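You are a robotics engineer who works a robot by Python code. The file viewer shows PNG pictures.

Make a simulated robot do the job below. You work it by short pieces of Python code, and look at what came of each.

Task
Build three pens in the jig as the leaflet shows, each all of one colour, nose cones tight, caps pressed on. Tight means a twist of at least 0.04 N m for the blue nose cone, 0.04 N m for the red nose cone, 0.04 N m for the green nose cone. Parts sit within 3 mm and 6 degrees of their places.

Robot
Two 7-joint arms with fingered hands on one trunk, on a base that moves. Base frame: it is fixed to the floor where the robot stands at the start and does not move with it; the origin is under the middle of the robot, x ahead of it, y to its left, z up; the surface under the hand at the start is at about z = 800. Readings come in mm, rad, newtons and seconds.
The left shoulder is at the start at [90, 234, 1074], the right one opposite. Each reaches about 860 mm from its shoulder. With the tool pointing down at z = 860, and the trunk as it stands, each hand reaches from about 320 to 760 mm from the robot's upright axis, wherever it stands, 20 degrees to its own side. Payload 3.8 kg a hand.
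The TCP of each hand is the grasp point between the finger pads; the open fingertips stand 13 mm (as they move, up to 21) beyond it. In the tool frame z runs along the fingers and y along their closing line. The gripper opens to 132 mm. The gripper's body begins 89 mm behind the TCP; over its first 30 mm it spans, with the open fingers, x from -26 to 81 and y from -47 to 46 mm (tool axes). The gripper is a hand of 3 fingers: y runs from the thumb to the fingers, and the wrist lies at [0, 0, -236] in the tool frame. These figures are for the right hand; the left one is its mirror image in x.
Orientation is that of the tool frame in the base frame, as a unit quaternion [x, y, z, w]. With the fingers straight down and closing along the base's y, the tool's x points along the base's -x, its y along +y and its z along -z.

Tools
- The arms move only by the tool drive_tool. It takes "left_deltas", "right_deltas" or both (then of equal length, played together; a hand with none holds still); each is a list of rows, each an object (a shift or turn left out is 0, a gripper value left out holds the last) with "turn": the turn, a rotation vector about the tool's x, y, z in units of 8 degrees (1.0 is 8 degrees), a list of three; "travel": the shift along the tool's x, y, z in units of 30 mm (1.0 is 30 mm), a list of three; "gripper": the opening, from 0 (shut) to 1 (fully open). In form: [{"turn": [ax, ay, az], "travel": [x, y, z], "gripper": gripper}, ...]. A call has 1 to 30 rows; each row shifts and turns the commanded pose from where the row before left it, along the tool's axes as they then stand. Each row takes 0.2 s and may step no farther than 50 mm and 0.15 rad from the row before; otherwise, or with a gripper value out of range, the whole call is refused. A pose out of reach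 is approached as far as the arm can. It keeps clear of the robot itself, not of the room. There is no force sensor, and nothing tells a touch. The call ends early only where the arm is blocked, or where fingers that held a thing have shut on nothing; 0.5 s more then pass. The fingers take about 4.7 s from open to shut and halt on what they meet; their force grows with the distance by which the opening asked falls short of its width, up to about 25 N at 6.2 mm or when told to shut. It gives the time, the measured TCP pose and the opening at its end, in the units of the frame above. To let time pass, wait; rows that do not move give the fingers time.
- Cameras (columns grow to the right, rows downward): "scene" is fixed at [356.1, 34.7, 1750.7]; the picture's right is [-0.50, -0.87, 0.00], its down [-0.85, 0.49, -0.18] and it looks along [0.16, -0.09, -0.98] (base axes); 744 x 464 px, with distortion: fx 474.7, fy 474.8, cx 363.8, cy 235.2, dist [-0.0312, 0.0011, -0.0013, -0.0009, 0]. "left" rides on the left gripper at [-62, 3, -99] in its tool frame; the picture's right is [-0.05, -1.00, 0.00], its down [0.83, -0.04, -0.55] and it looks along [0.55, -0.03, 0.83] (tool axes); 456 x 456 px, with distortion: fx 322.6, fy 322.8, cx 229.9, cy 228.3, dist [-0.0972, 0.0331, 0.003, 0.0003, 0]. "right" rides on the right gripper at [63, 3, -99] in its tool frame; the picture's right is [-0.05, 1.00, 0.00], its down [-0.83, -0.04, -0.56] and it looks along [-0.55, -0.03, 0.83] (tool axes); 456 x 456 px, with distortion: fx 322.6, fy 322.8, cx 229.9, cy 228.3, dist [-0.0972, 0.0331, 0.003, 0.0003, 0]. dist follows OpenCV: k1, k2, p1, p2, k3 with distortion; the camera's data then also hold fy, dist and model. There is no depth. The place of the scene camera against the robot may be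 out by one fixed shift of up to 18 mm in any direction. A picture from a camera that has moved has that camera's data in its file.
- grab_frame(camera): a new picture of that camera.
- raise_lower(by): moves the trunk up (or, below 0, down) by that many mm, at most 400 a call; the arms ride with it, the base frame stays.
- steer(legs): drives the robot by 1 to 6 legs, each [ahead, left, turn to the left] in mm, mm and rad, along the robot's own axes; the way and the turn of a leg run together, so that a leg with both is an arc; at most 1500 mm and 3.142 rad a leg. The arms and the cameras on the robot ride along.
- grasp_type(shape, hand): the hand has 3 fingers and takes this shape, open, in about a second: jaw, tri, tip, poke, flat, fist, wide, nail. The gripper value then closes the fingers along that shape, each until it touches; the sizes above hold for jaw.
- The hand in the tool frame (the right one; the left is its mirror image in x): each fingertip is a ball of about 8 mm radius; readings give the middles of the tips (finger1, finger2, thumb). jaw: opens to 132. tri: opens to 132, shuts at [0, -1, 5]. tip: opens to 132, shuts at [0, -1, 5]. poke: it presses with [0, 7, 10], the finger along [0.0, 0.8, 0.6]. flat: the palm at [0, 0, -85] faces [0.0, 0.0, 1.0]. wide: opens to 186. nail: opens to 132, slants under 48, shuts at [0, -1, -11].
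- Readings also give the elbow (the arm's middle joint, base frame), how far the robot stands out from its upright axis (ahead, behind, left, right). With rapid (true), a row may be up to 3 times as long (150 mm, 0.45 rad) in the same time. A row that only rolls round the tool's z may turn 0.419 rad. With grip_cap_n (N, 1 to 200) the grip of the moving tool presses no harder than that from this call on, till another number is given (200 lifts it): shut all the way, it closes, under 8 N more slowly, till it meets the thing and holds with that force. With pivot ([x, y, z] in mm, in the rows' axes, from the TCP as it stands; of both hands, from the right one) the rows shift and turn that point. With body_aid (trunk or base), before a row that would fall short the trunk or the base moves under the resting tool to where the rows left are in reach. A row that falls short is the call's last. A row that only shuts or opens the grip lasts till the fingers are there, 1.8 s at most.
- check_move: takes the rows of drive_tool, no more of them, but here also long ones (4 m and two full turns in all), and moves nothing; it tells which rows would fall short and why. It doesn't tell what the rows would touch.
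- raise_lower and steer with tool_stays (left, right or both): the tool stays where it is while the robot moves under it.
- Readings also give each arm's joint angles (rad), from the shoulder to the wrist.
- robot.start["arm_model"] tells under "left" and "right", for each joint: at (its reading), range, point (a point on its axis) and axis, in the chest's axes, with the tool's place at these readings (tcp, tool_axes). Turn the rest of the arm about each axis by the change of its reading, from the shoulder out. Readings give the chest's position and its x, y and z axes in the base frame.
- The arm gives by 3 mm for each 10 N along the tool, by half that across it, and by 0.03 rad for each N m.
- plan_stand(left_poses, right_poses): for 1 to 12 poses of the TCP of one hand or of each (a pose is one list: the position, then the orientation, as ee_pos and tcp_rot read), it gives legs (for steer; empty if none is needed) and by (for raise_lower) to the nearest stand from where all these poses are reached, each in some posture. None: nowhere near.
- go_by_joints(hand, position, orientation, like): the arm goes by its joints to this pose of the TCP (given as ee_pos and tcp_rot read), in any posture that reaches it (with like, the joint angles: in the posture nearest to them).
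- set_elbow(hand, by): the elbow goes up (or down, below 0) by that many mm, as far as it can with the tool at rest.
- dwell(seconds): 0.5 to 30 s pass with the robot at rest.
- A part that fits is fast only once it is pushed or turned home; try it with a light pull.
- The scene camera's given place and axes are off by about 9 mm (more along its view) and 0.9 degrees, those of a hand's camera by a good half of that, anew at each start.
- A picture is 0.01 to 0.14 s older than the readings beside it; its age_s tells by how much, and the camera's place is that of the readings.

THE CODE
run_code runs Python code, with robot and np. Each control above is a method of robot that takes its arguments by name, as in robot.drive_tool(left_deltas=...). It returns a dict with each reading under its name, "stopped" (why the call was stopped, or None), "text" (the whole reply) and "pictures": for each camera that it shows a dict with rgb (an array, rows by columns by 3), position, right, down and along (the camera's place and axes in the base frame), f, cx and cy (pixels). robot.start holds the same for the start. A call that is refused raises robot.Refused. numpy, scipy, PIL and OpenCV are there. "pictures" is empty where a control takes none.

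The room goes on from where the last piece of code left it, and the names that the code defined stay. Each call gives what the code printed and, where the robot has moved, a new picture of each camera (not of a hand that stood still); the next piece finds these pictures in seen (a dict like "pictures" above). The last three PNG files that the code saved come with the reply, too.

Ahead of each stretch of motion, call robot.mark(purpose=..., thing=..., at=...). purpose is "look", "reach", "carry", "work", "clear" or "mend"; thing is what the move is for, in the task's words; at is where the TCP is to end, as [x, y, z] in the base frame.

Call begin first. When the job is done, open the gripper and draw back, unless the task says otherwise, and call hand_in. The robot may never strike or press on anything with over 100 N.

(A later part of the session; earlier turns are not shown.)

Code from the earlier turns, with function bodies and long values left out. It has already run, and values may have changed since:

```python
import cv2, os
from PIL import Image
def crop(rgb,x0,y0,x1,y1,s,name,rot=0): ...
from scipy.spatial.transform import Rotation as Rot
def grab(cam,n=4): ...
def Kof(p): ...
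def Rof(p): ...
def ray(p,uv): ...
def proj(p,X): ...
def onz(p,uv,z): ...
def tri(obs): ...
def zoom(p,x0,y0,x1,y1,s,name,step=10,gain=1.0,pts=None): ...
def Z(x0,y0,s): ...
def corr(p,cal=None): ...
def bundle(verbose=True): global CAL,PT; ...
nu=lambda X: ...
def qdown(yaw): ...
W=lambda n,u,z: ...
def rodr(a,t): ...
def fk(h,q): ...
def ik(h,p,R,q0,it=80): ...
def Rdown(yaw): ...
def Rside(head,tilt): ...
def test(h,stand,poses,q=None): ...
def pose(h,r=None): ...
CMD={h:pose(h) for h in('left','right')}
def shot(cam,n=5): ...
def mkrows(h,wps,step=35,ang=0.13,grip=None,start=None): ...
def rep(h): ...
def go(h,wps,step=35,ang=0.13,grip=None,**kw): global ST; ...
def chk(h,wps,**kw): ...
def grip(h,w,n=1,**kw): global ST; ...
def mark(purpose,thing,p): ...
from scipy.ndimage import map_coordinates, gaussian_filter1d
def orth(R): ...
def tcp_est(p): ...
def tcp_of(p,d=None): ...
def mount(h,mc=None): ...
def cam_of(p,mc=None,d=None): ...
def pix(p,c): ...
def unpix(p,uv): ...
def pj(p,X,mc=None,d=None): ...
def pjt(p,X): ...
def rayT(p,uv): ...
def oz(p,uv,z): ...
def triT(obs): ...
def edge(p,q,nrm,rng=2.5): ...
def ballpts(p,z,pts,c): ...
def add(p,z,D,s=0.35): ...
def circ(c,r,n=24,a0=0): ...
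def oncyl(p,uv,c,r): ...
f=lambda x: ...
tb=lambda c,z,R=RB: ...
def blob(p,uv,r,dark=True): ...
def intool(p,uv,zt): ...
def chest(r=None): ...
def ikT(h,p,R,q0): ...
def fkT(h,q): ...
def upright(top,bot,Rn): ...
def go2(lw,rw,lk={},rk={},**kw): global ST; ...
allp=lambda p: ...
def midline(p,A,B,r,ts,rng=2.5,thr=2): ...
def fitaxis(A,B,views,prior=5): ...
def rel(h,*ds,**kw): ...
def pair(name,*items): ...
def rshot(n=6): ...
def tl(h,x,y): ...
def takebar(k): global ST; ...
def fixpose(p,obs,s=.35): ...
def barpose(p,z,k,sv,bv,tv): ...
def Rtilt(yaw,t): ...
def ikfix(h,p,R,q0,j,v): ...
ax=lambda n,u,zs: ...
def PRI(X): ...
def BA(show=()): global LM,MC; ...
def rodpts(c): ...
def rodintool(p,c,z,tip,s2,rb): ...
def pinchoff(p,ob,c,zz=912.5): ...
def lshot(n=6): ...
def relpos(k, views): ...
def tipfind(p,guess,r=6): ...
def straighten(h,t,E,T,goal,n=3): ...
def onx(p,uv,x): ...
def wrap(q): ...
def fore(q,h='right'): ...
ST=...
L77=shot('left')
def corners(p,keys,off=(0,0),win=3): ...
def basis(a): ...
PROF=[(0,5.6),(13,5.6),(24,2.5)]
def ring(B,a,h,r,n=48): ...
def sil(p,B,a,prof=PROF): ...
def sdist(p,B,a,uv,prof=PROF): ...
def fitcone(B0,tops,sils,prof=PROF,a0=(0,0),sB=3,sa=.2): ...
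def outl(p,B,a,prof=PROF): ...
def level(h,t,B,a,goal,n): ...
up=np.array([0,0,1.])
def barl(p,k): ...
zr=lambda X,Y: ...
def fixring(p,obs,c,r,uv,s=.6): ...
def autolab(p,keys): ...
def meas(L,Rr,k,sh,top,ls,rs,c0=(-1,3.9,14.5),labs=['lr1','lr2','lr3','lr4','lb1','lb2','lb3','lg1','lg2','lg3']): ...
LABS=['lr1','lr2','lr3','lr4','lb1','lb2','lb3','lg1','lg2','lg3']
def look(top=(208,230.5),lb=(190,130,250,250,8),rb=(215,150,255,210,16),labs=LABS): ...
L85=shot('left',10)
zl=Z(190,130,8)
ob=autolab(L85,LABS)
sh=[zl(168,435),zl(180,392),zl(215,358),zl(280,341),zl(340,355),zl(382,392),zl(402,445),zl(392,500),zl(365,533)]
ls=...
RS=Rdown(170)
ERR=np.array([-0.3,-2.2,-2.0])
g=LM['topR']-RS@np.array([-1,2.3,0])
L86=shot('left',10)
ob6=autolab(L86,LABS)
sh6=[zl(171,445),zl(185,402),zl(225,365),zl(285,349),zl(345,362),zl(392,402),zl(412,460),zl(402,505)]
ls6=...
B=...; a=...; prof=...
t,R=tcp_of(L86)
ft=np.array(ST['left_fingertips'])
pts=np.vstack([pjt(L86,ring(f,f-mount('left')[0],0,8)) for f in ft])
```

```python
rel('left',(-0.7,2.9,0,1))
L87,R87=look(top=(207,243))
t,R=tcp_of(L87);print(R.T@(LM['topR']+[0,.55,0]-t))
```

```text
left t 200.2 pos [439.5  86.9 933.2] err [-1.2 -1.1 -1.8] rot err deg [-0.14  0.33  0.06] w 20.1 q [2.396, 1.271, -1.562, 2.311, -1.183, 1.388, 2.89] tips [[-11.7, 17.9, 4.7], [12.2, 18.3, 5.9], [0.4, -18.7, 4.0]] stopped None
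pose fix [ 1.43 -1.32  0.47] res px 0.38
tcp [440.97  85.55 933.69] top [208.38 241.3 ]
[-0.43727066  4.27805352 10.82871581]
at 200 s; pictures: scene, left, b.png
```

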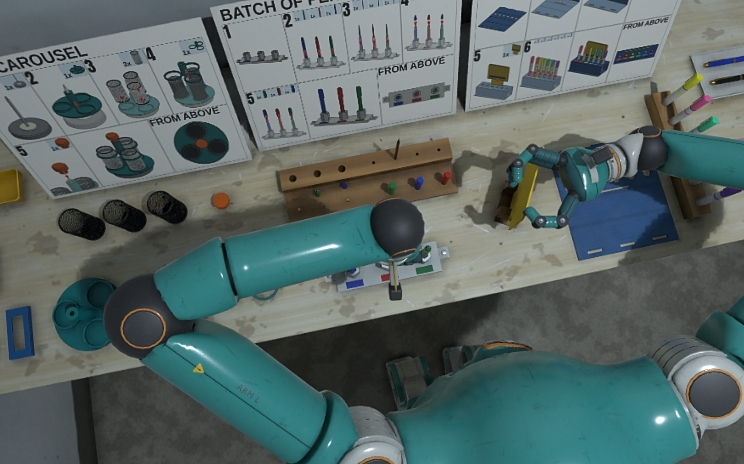

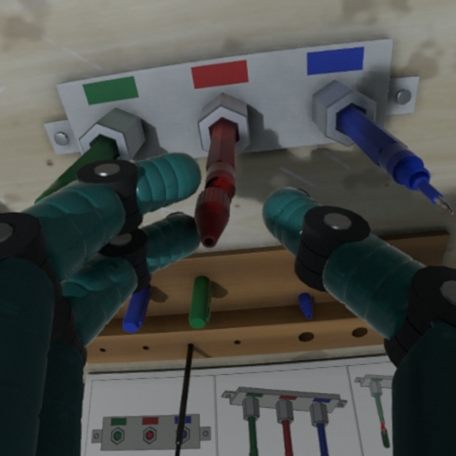

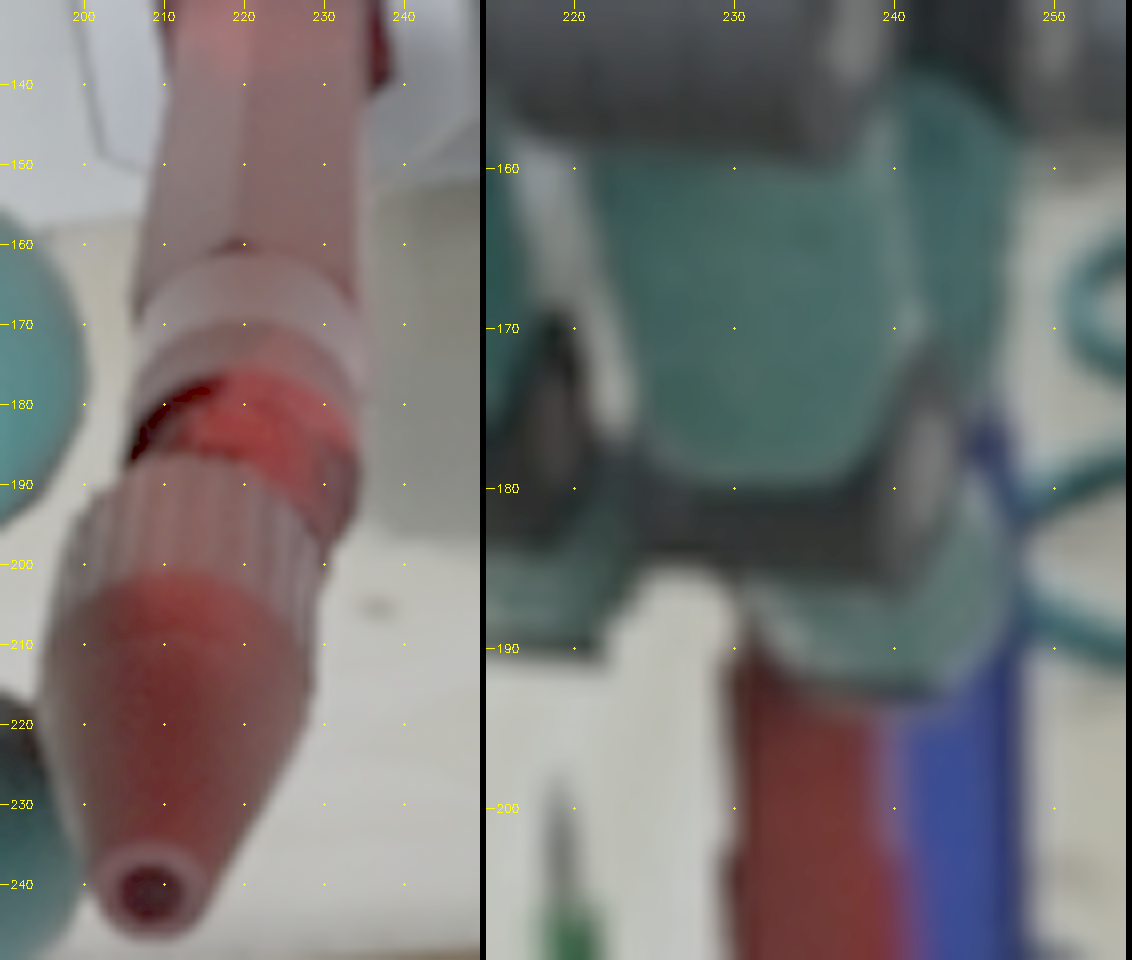

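```python
grip('left',5,1,grip_cap_n=2)
L88,R88=look(top=(215,238))
```

```text
left t 201.3 pos [439.6  86.9 933.3] err [-1.1 -1.1 -1.7] rot err deg [-0.14  0.33  0.06] w 7.5 q [2.396, 1.271, -1.562, 2.311, -1.183, 1.388, 2.89] tips [[-11.8, 11.7, 4.9], [11.8, 10.6, 4.8], [-0.1, -11.2, 3.2]] stopped None
pose fix [ 1.23 -1.09  0.44] res px 0.44
tcp [440.94  85.73 933.71] top [204.12 229.27]
at 201 s; pictures: scene, left, b.png
```

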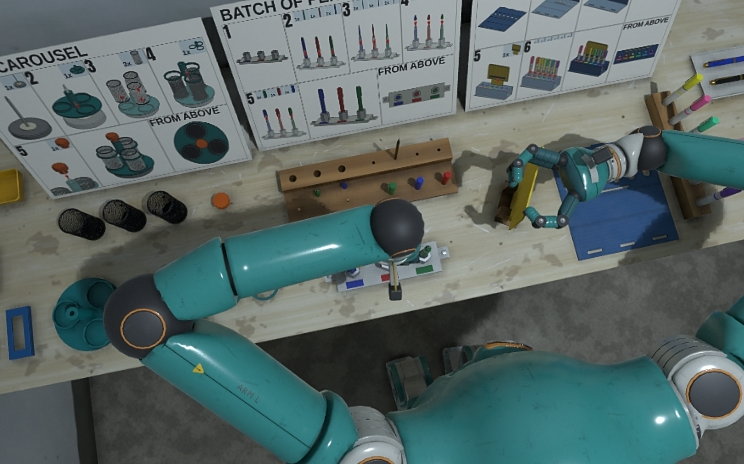

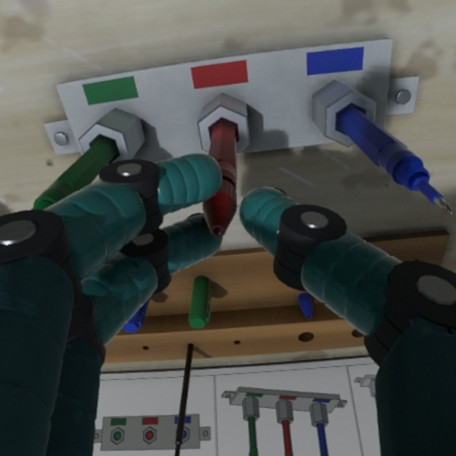

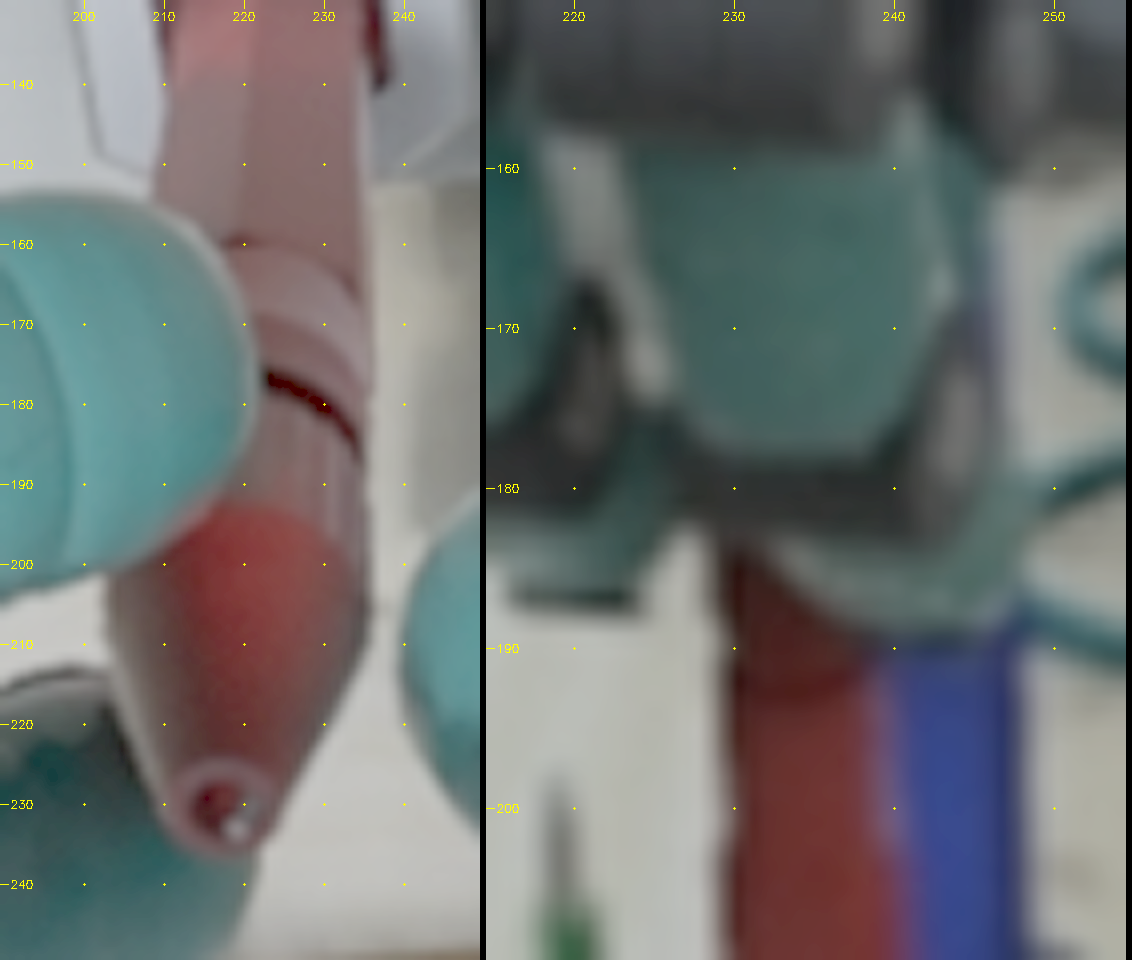

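```python
mark('work','red nose cone',CMD['left'][0]+[0,0.5,-7])
rel('left',(0,0.4,-5.5,2))
grip('left',0,1,grip_cap_n=6)
L89,R89=look(top=(215,243))
t,R=tcp_of(L89);print(R.T@(LM['topR']+[0,.55,0]-t))
```

```text
left t 202.1 pos [440.7  86.5 928.4] err [-0.  -1.9 -1.1] rot err deg [-0.14  0.33  0.06] w 3.7 q [2.384, 1.267, -1.567, 2.316, -1.199, 1.379, 2.896] tips [[-12.2, 11.2, 5.0], [11.6, 10.3, 5.8], [-0.7, -11.6, 4.2]] stopped None
left t 202.8 pos [440.8  86.4 928.7] err [ 0.1 -2.  -0.8] rot err deg [-0.14  0.33  0.06] w 0.0 q [2.384, 1.267, -1.567, 2.316, -1.199, 1.379, 2.896] tips [[-11.9, 7.2, 4.5], [12.8, 7.0, 6.1], [0.0, -9.1, 4.2]] stopped None
pose fix [ 0.4  -1.71  0.45] res px 0.48
tcp [440.99  85.39 928.42] top [206.26 233.46]
[-0.50153027  4.15345883  5.55714715]
at 203 s; pictures: scene, left, b.png
```

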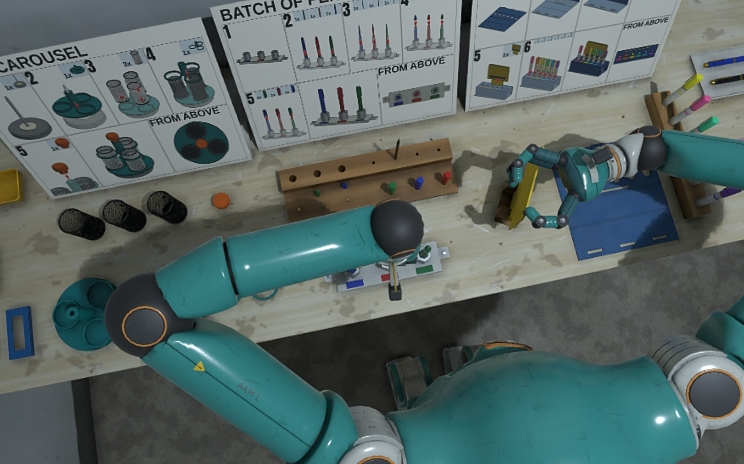

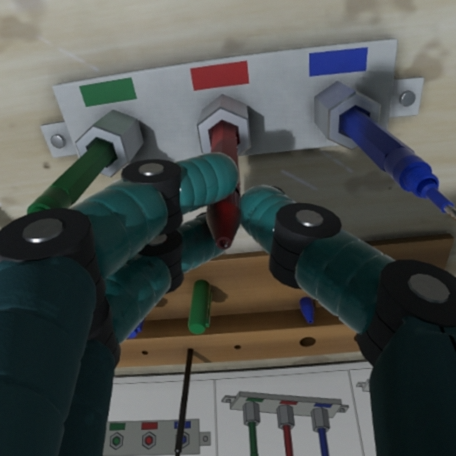

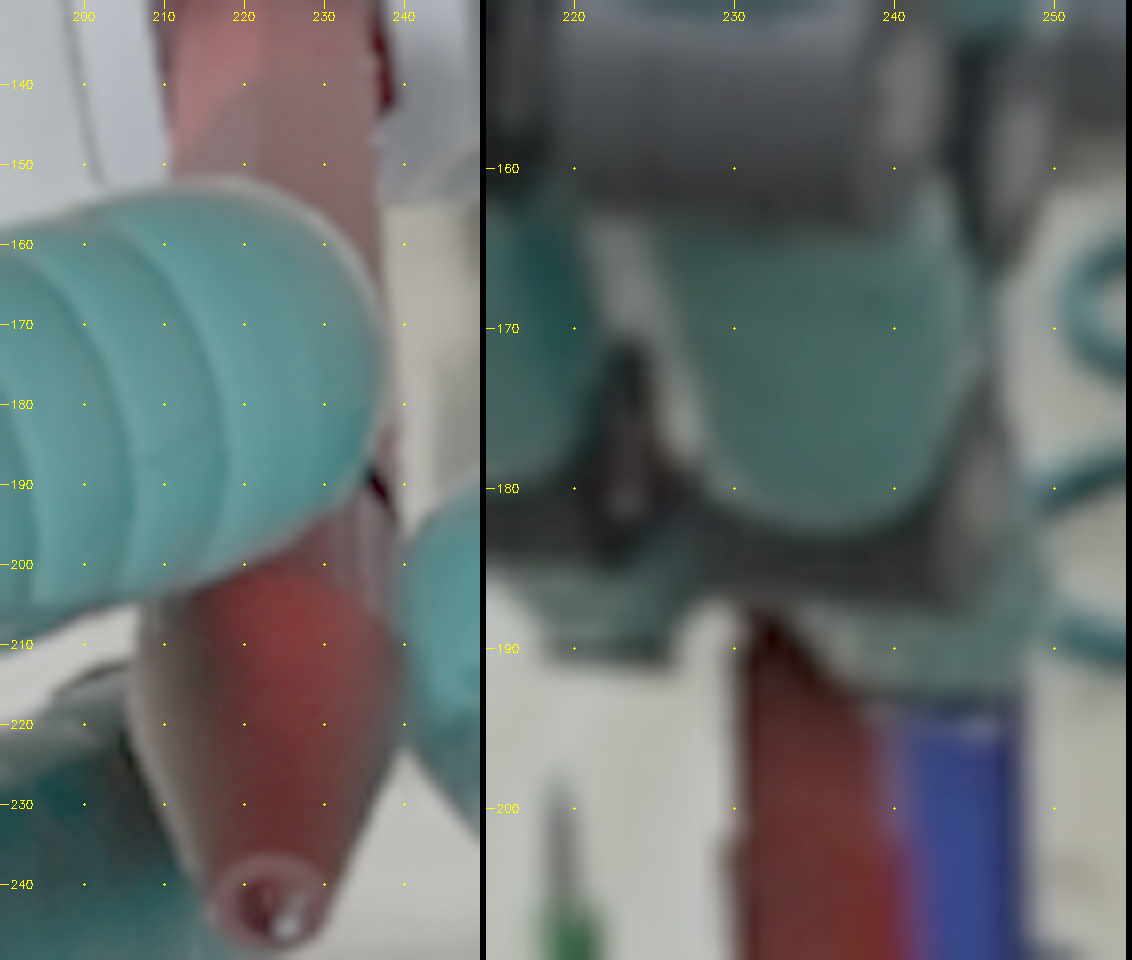

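```python
def twist(h,deg,c,dz=0.,per=0.3,pre=[],grip=None,shift=(0,0),**kw):
    """turn clockwise by deg about the vertical through tool point c"""
    global ST
    p,R=CMD[h];c=np.array([c[0],c[1],0.]);X=p+R@c;n=int(np.ceil(abs(np.radians(deg))/per));rows=[]
    for d in pre:
        rows.append({'travel':(R.T@np.array(d,float)/30).tolist()});X=X+d
    for i in range(n):
        row={'turn':[0,0,deg/n/8]};d=np.array([shift[0],shift[1],dz])/n
        if np.any(d): row['travel']=(R.T@d/30).tolist();X=X+d
        rows.append(row);R=R@Rot.from_euler('z',deg/n,degrees=True).as_matrix()
    if grip is not None:
        for r in rows: r['gripper']=grip/132
    ST=robot.drive_tool(**{h+'_deltas':rows},pivot=c.tolist(),**kw);CMD[h]=(X-R@c,R);rep(h)
    if ST['stopped']: print(ST['text'])
    print('yaw',np.degrees(np.arctan2(-R[0,1],R[1,1])).round(1),'axis cmd',X.round(1))
PV=(-0.2,3.6)
try:
    twist('left',80,PV,pre=[(0,0,-1.0)])
except robot.Refused as e:
    print('refused',e)
L90,R90=look(top=(224,243),labs=LABS)
```

```text
left t 204.5 pos [443.2  83.6 928. ] err [-0.4 -1.  -0.5] rot err deg [ 0.    0.   -0.35] w 0.0 q [2.279, 1.248, -1.435, 2.306, -1.225, 1.45, 1.527] tips [[-12.1, 5.4, 5.0], [12.1, 5.0, 4.0], [0.3, -7.9, 3.0]] stopped None
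yaw 90.0 axis cmd [439.9  84.9 928.5]
nofix OpenCV(4.12.0) /io/opencv/modules/imgproc/src/cornersubpix.cpp:99: error: (-215:Assertion failed) Rect(0, 0, src.cols, src.rows).contains(cT) in function 'cornerSubPix'

tcp [442.9   83.38 927.22] top [226.01 230.8 ]
at 205 s; pictures: scene, left, b.png
```

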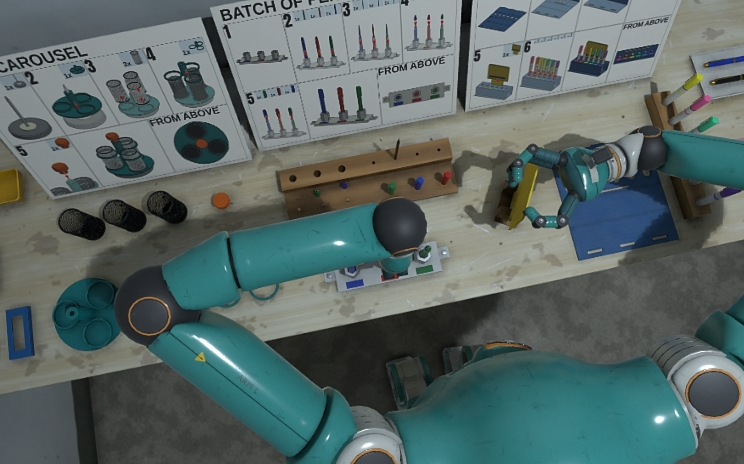

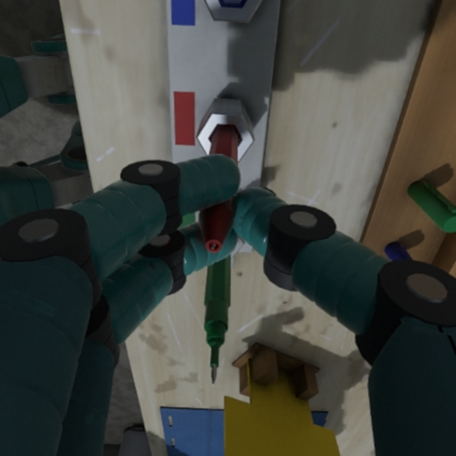

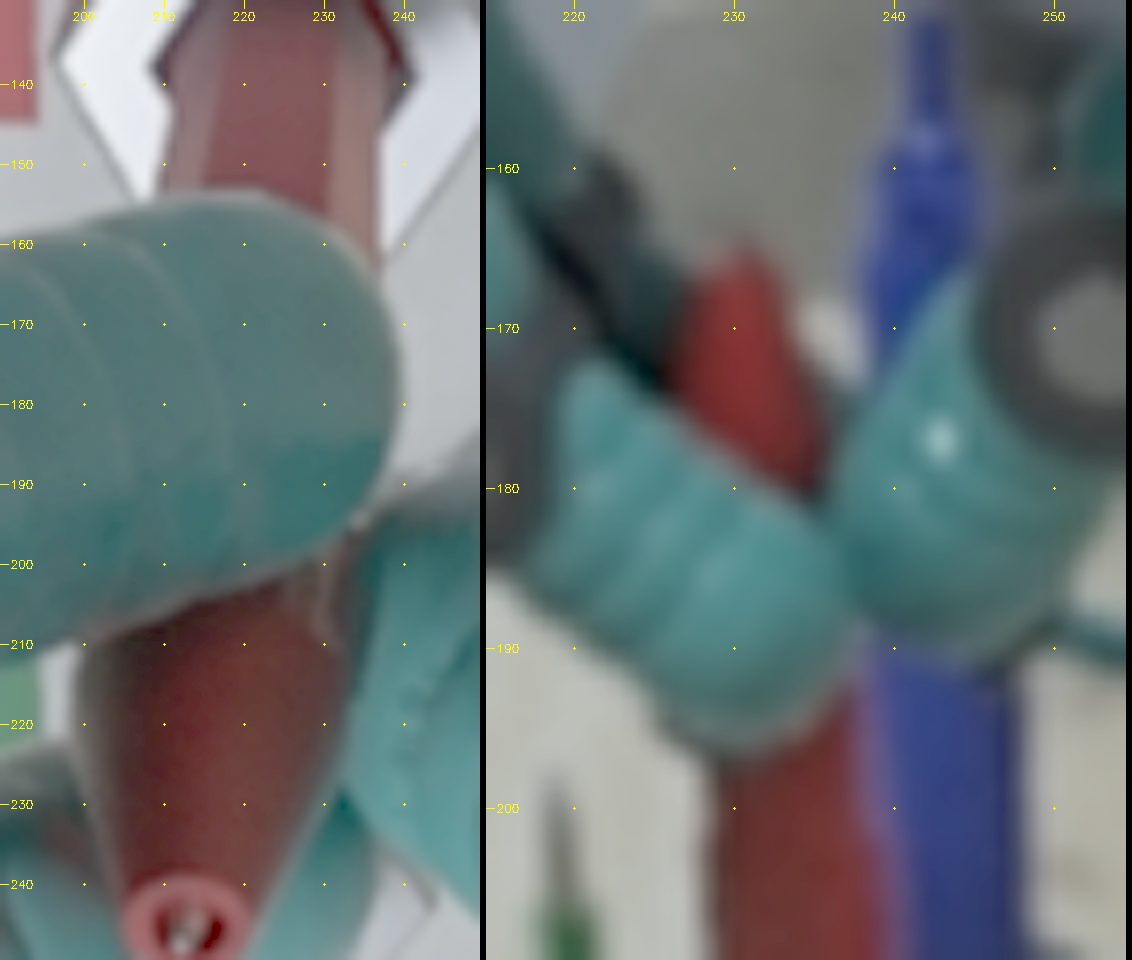

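```python
PV=(-0.1,5.2)
twist('left',170,PV,pre=[(1.4,-1.1,0)],per=0.3)
L91=shot('left',4);R91=rshot(4)
pair('b.png',(L91,180,140,260,260,8,{'gain':2.0}),(R91,215,150,255,210,16,{'gain':1.6}))
```

```text
left t 207.2 pos [434.4  81.5 927.5] err [-0.2 -1.4 -1. ] rot err deg [-0.06 -0.1  -0.15] w 0.0 q [2.047, 1.199, -1.147, 2.328, -1.267, 1.609, -1.354] tips [[-12.1, 5.4, 5.0], [12.1, 5.0, 4.0], [-0.5, -6.3, 4.2]] stopped None
yaw -80.0 axis cmd [439.7  83.7 928.5]
at 207 s; pictures: scene, left, b.png
```

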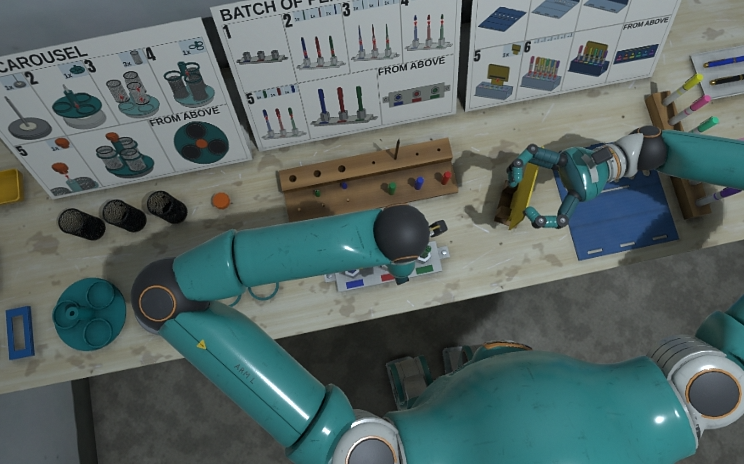

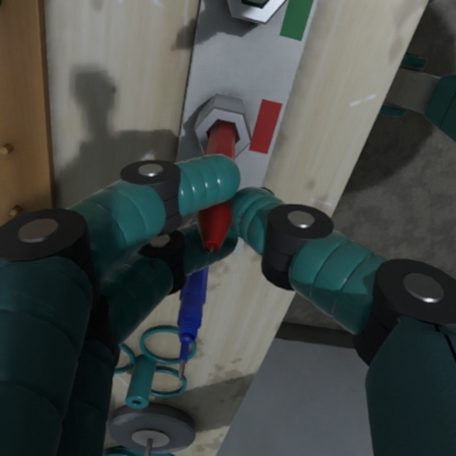

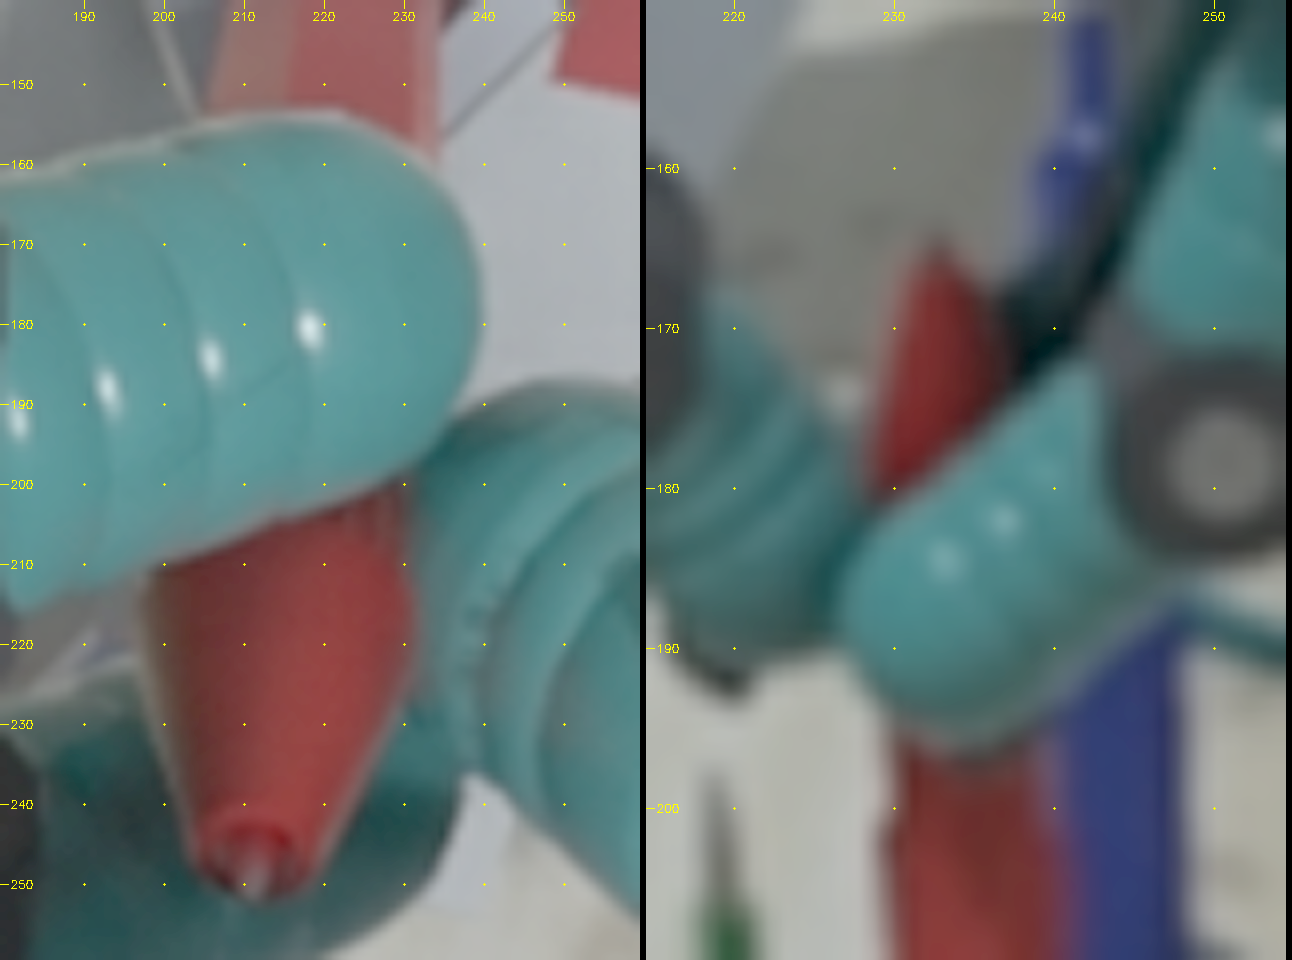

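```python
twist('left',80,PV,per=0.3)
grip('left',20,1)
L92=shot('left',8);R92=rshot(4)
pair('b.png',(L92,180,140,260,260,8,{'gain':2.0}),(R92,215,150,255,210,16,{'gain':1.6}))
```

```text
left t 208.7 pos [439.3  87.1 927.2] err [ 1.3 -1.5 -1.3] rot err deg [-0.08  0.22 -0.08] w 0.0 q [1.944, 1.185, -1.031, 2.318, -1.286, 1.681, -2.754] tips [[-12.1, 5.4, 5.0], [12.1, 5.0, 4.0], [-0.5, -6.3, 4.2]] stopped None
yaw -160.0 axis cmd [439.7  83.7 928.5]
left t 210.0 pos [439.6  87.  927.2] err [ 1.6 -1.6 -1.3] rot err deg [0.   0.   0.14] w 20.9 q [1.944, 1.183, -1.031, 2.318, -1.286, 1.681, -2.751] tips [[-12.2, 19.6, 5.3], [12.5, 17.9, 5.1], [0.4, -18.5, 3.4]] stopped None
at 210 s; pictures: scene, right, left, b.png
```

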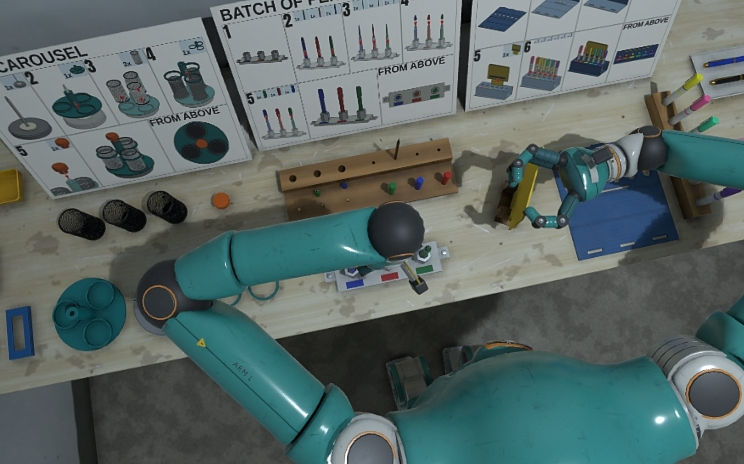

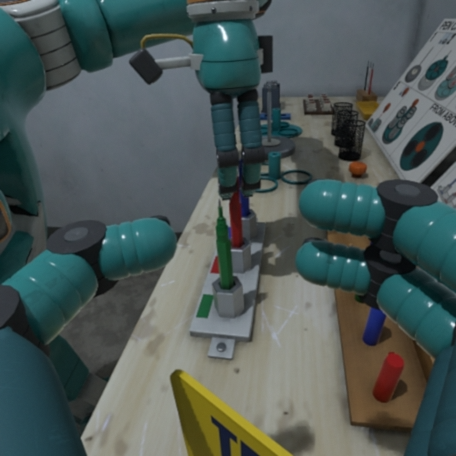

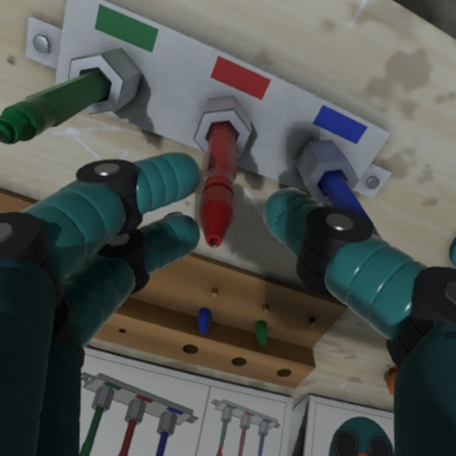

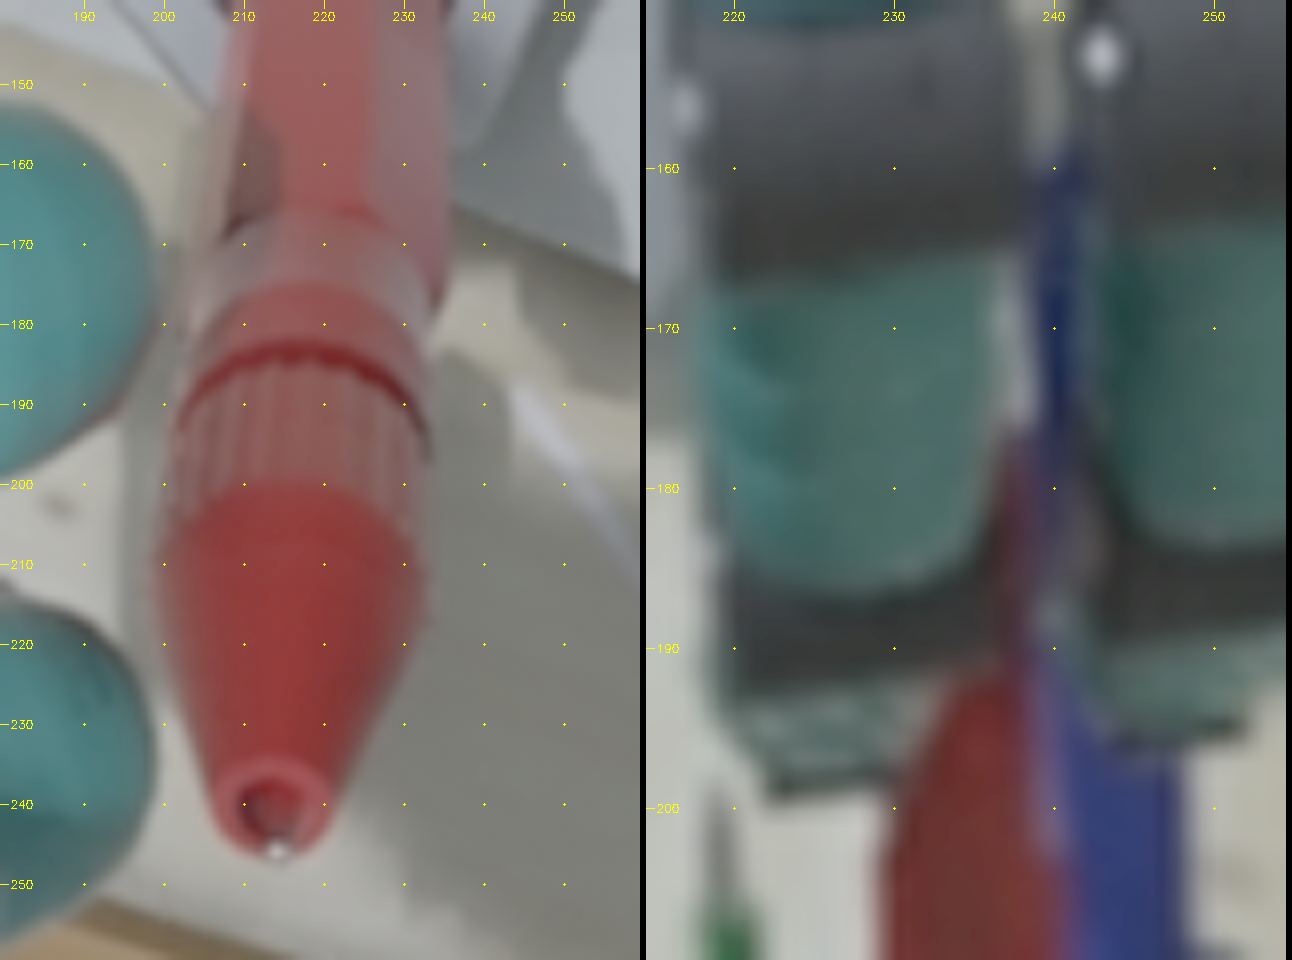

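```python
def axprof(p,uvtop,w=1.5,name=None):
    # colour profile along the camera-facing side of an upright cone, by height below its top
    t,R=tcp_of(p);o,_=cam_of(p)
    T=oz(p,uvtop,941.5);d=o-T;d[2]=0;d/=np.linalg.norm(d);hs=np.arange(-40,-5,.1);out=[]
    for ang in np.linspace(*w,13):
        dd=Rot.from_euler('z',ang,degrees=True).apply(d);Q=pj(p,T+5.4*dd+np.outer(hs,up))
        out.append(np.stack([map_coordinates(p['rgb'][...,c].astype(float),[Q[:,1],Q[:,0]],order=3) for c in range(3)],1))
    return hs,np.mean(out,0)
def plot(curves,name,H=500):
    im=np.full((H,1100,3),255,np.uint8)
    for (x,y),c in zip(curves,[(255,0,0),(0,0,255),(0,150,0),(0,0,0),(255,0,255)]):
        X=((x-x[0])/(x[-1]-x[0])*1060+20).astype(int);Y=(H-30-(y-y.min())/(np.ptp(y))*(H-50)).astype(int);cv2.polylines(im,[np.c_[X,Y].astype(np.int32)],False,c,1)
    for v in np.arange(np.ceil(x[0]),x[-1]):
        X=int((v-x[0])/(x[-1]-x[0])*1060+20);cv2.line(im,(X,0),(X,H-25),(220,220,220),1);cv2.putText(im,str(int(v)),(X-12,H-10),0,.35,(0,0,0),1)
    Image.fromarray(im).save(name)
cs=[]
for p,uv in [(L88,(217.2,230.5)),(L92,(213.6,240.5))]:
    h,c=axprof(p,uv,(-45,-15));cs.append((h,c[:,1]/c[:,0]))
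plot(cs,'a.png')
pair('b.png',(L88,195,160,245,250,10,{'gain':2.0}),(L92,190,168,240,258,10,{'gain':2.0}))
```

```text
at 210 s; pictures: a.png, b.png
```

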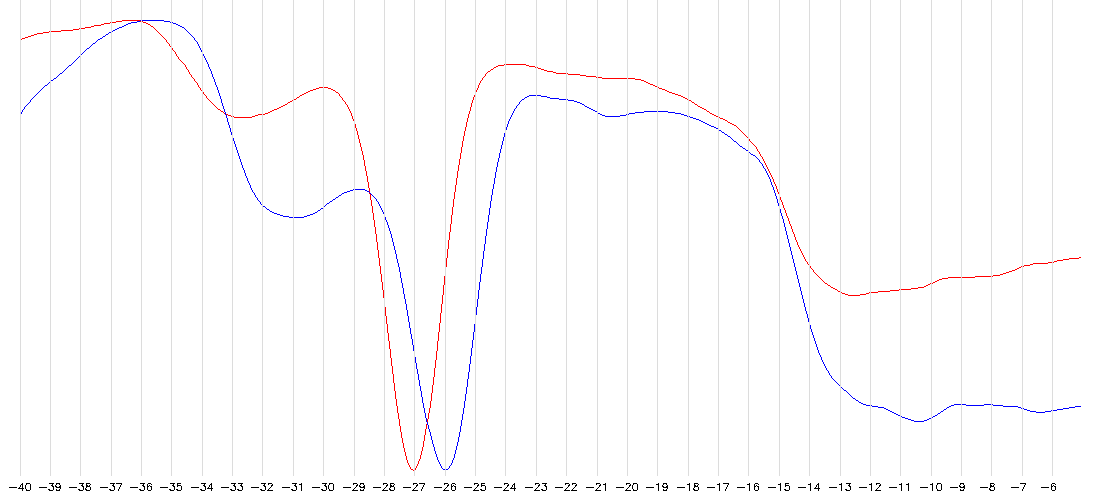

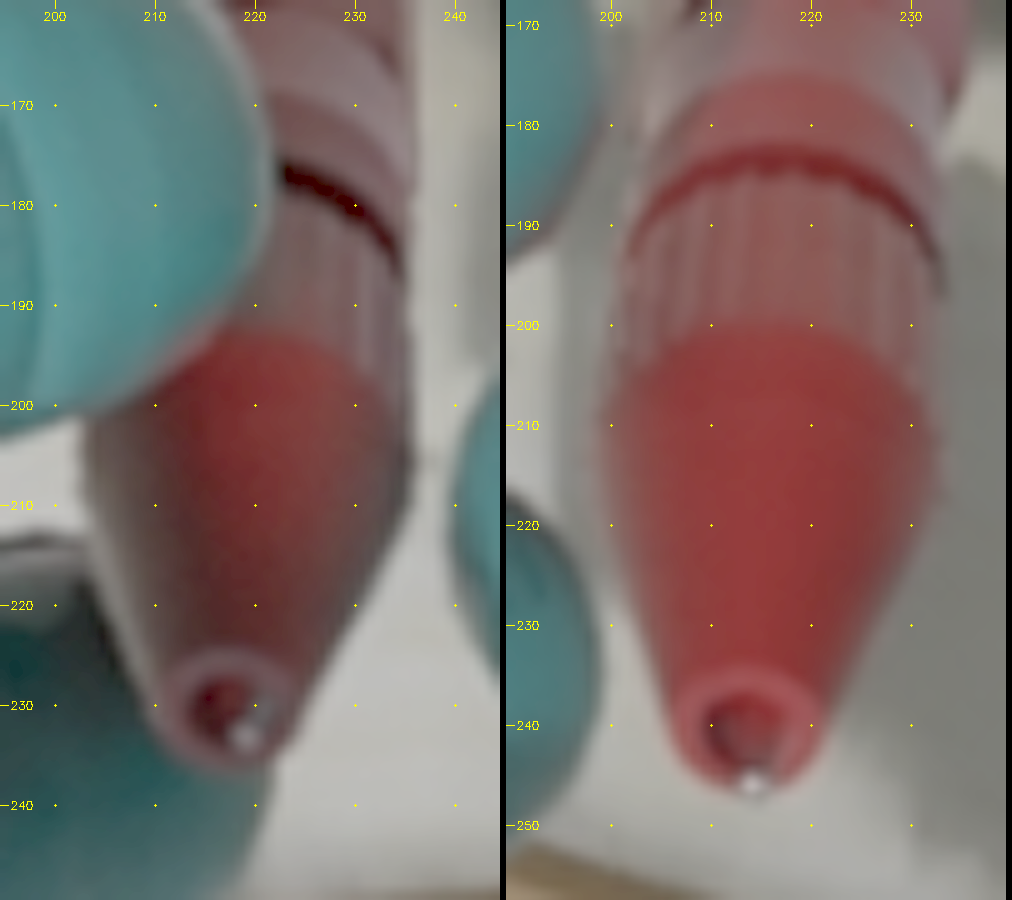

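```python
def toaxis(h,c,AX,dz=0):
    p,R=CMD[h];X=p+R@np.array([c[0],c[1],0.]);return (AX[0]-X[0],AX[1]-X[1],dz)
PD=(5.8,-0.3);AX=(439.5,83.9)
twist('left',-330,PD,pre=[toaxis('left',PD,AX,0.4)],per=0.415)
L93,R93=look(top=(228,255),lb=(190,150,270,270,8))
t,R=tcp_of(L93);print(R.T@(LM['topR']+[0,.55,0]-t))
```

```text
Traceback (most recent call last):
  File "code133", line 4, in <module>
    twist('left',-330,PD,pre=[toaxis('left',PD,AX,0.4)],per=0.415)
    ~~~~~^^^^^^^^^^^^^^^^^^^^^^^^^^^^^^^^^^^^^^^^^^^^^^^^^^^^^^^^^
  File "code129", line 13, in twist
    ST=robot.drive_tool(**{h+'_deltas':rows},pivot=c.tolist(),**kw);CMD[h]=(X-R@c,R);rep(h)
Refused: row 2 steps farther than a row can; nothing moved
at 210 s; pictures: scene
```

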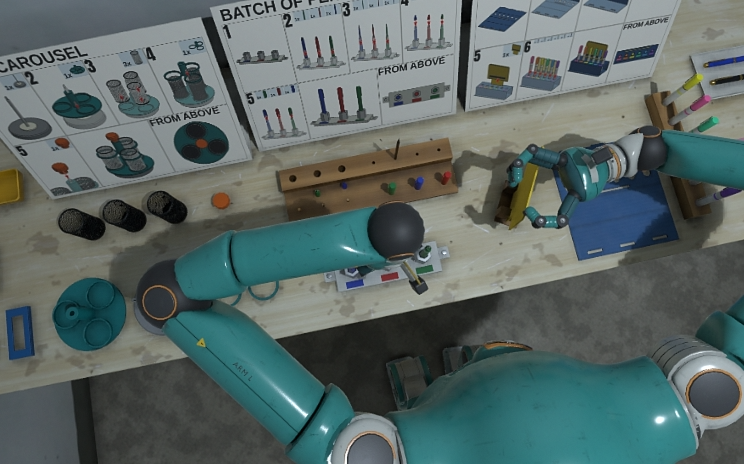

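```python
for per in (0.335,0.265):
    try:
        twist('left',-330,PD,pre=[toaxis('left',PD,AX,0.4)],per=per);print('per',per);PER=per;break
    except robot.Refused as e: print(per,e)
L93,R93=look(top=(228,255),lb=(190,150,270,270,8))
t,R=tcp_of(L93);print(R.T@(LM['topR']+[0,.55,0]-t))
```

```text
left t 214.2 pos [432.9  81.7 926.9] err [-0.8 -2.9 -2. ] rot err deg [-0.11 -0.01  0.06] w 20.6 q [2.384, 1.253, -1.552, 2.337, -1.203, 1.379, 2.936] tips [[-11.5, 18.1, 4.6], [12.5, 17.9, 5.1], [0.4, -18.5, 3.4]] stopped None
yaw 170.0 axis cmd [439.5  83.9 928.9]
per 0.335
pose fix [ 0.68 -0.24  0.57] res px 0.55
tcp [433.63  81.46 926.88] top [231.54 249.94]
[ 6.04639818 -0.9867897   4.00248367]
at 214 s; pictures: scene, left, b.png
```

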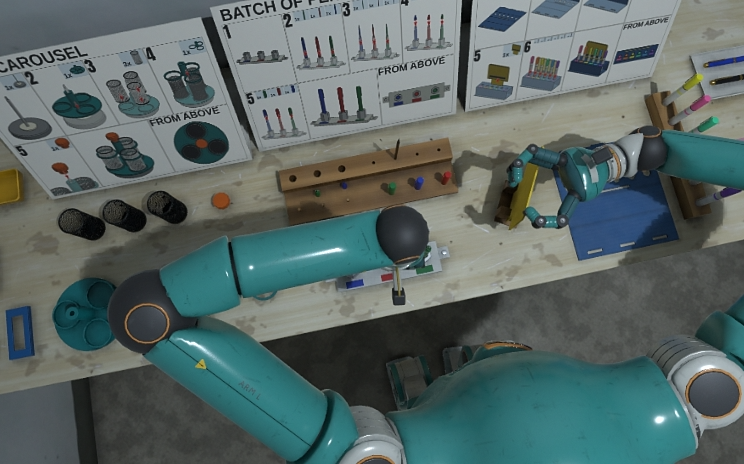

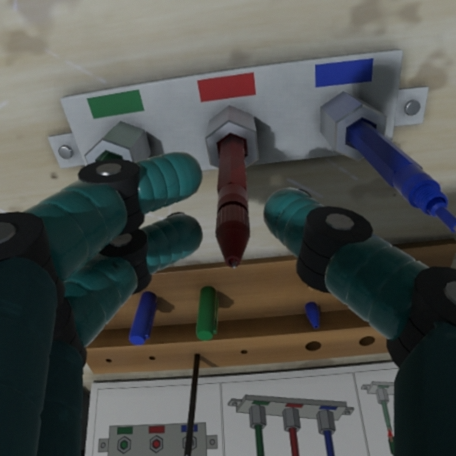

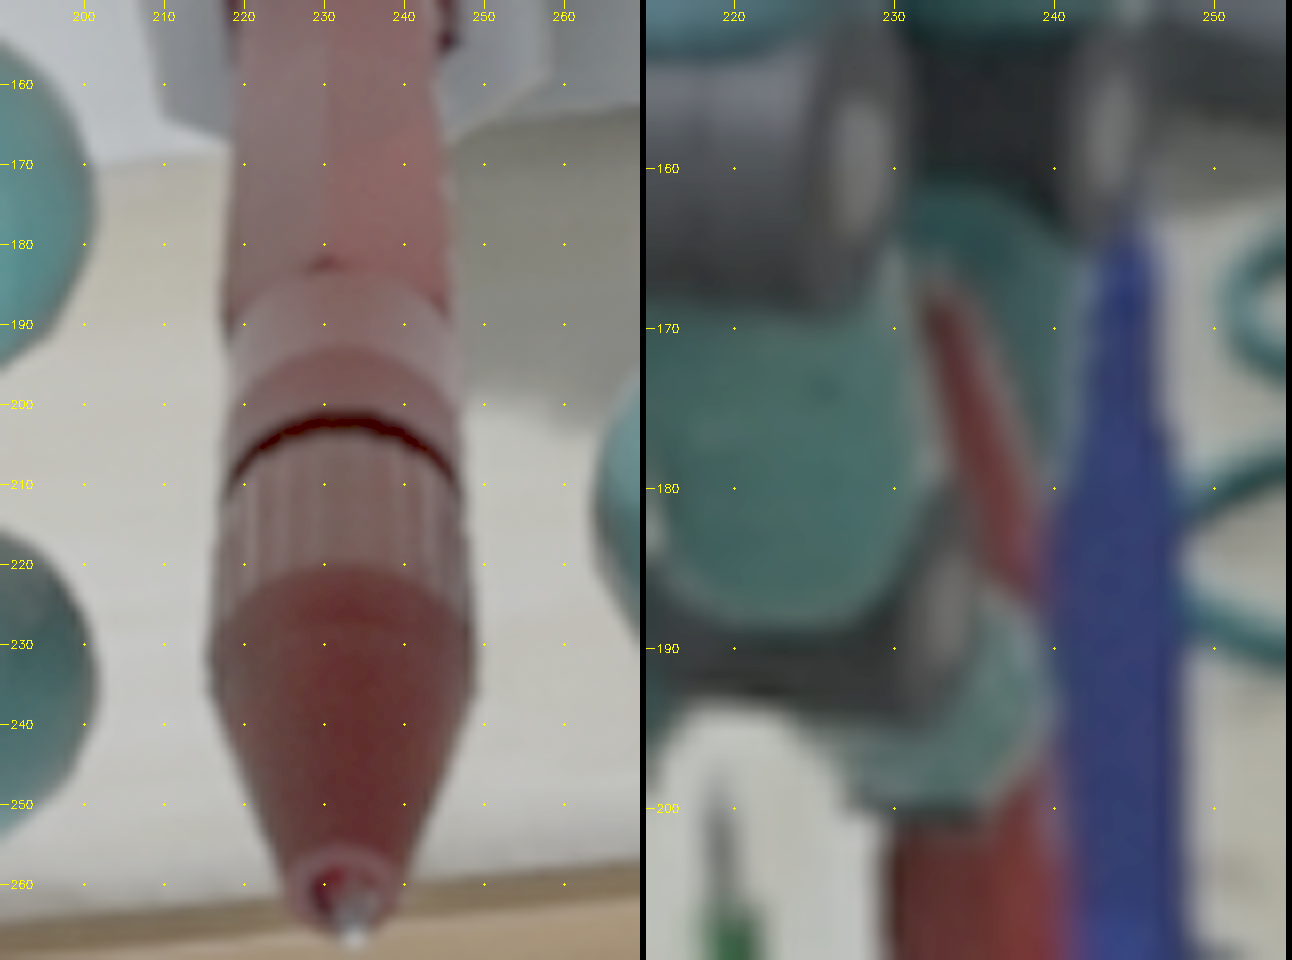

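```python
L93=shot('left',8)
cs=[]
for p,uv in [(L88,(217.2,230.5)),(L93,(232.3,260.8))]:
    h,c=axprof(p,uv,(-45,-15));cs.append((h,c[:,1]/c[:,0]))
plot(cs,'a.png')
grip('left',0,1,grip_cap_n=10)
L94,R94=look(top=(228,255),lb=(190,160,270,280,8))
```

```text
left t 215.7 pos [433.   81.8 926.9] err [-0.7 -2.8 -2. ] rot err deg [-0.11 -0.01 -0.19] w 2.9 q [2.384, 1.255, -1.55, 2.337, -1.203, 1.379, 2.93] tips [[-12.2, 2.2, 2.1], [11.9, 11.0, 5.6], [0.0, -9.1, 2.9]] stopped None
pose fix [ 0.3  -0.67  0.07] res px 0.46
tcp [433.88  81.18 926.95] top [229.48 244.3 ]
at 216 s; pictures: scene, left, a.png, b.png
```

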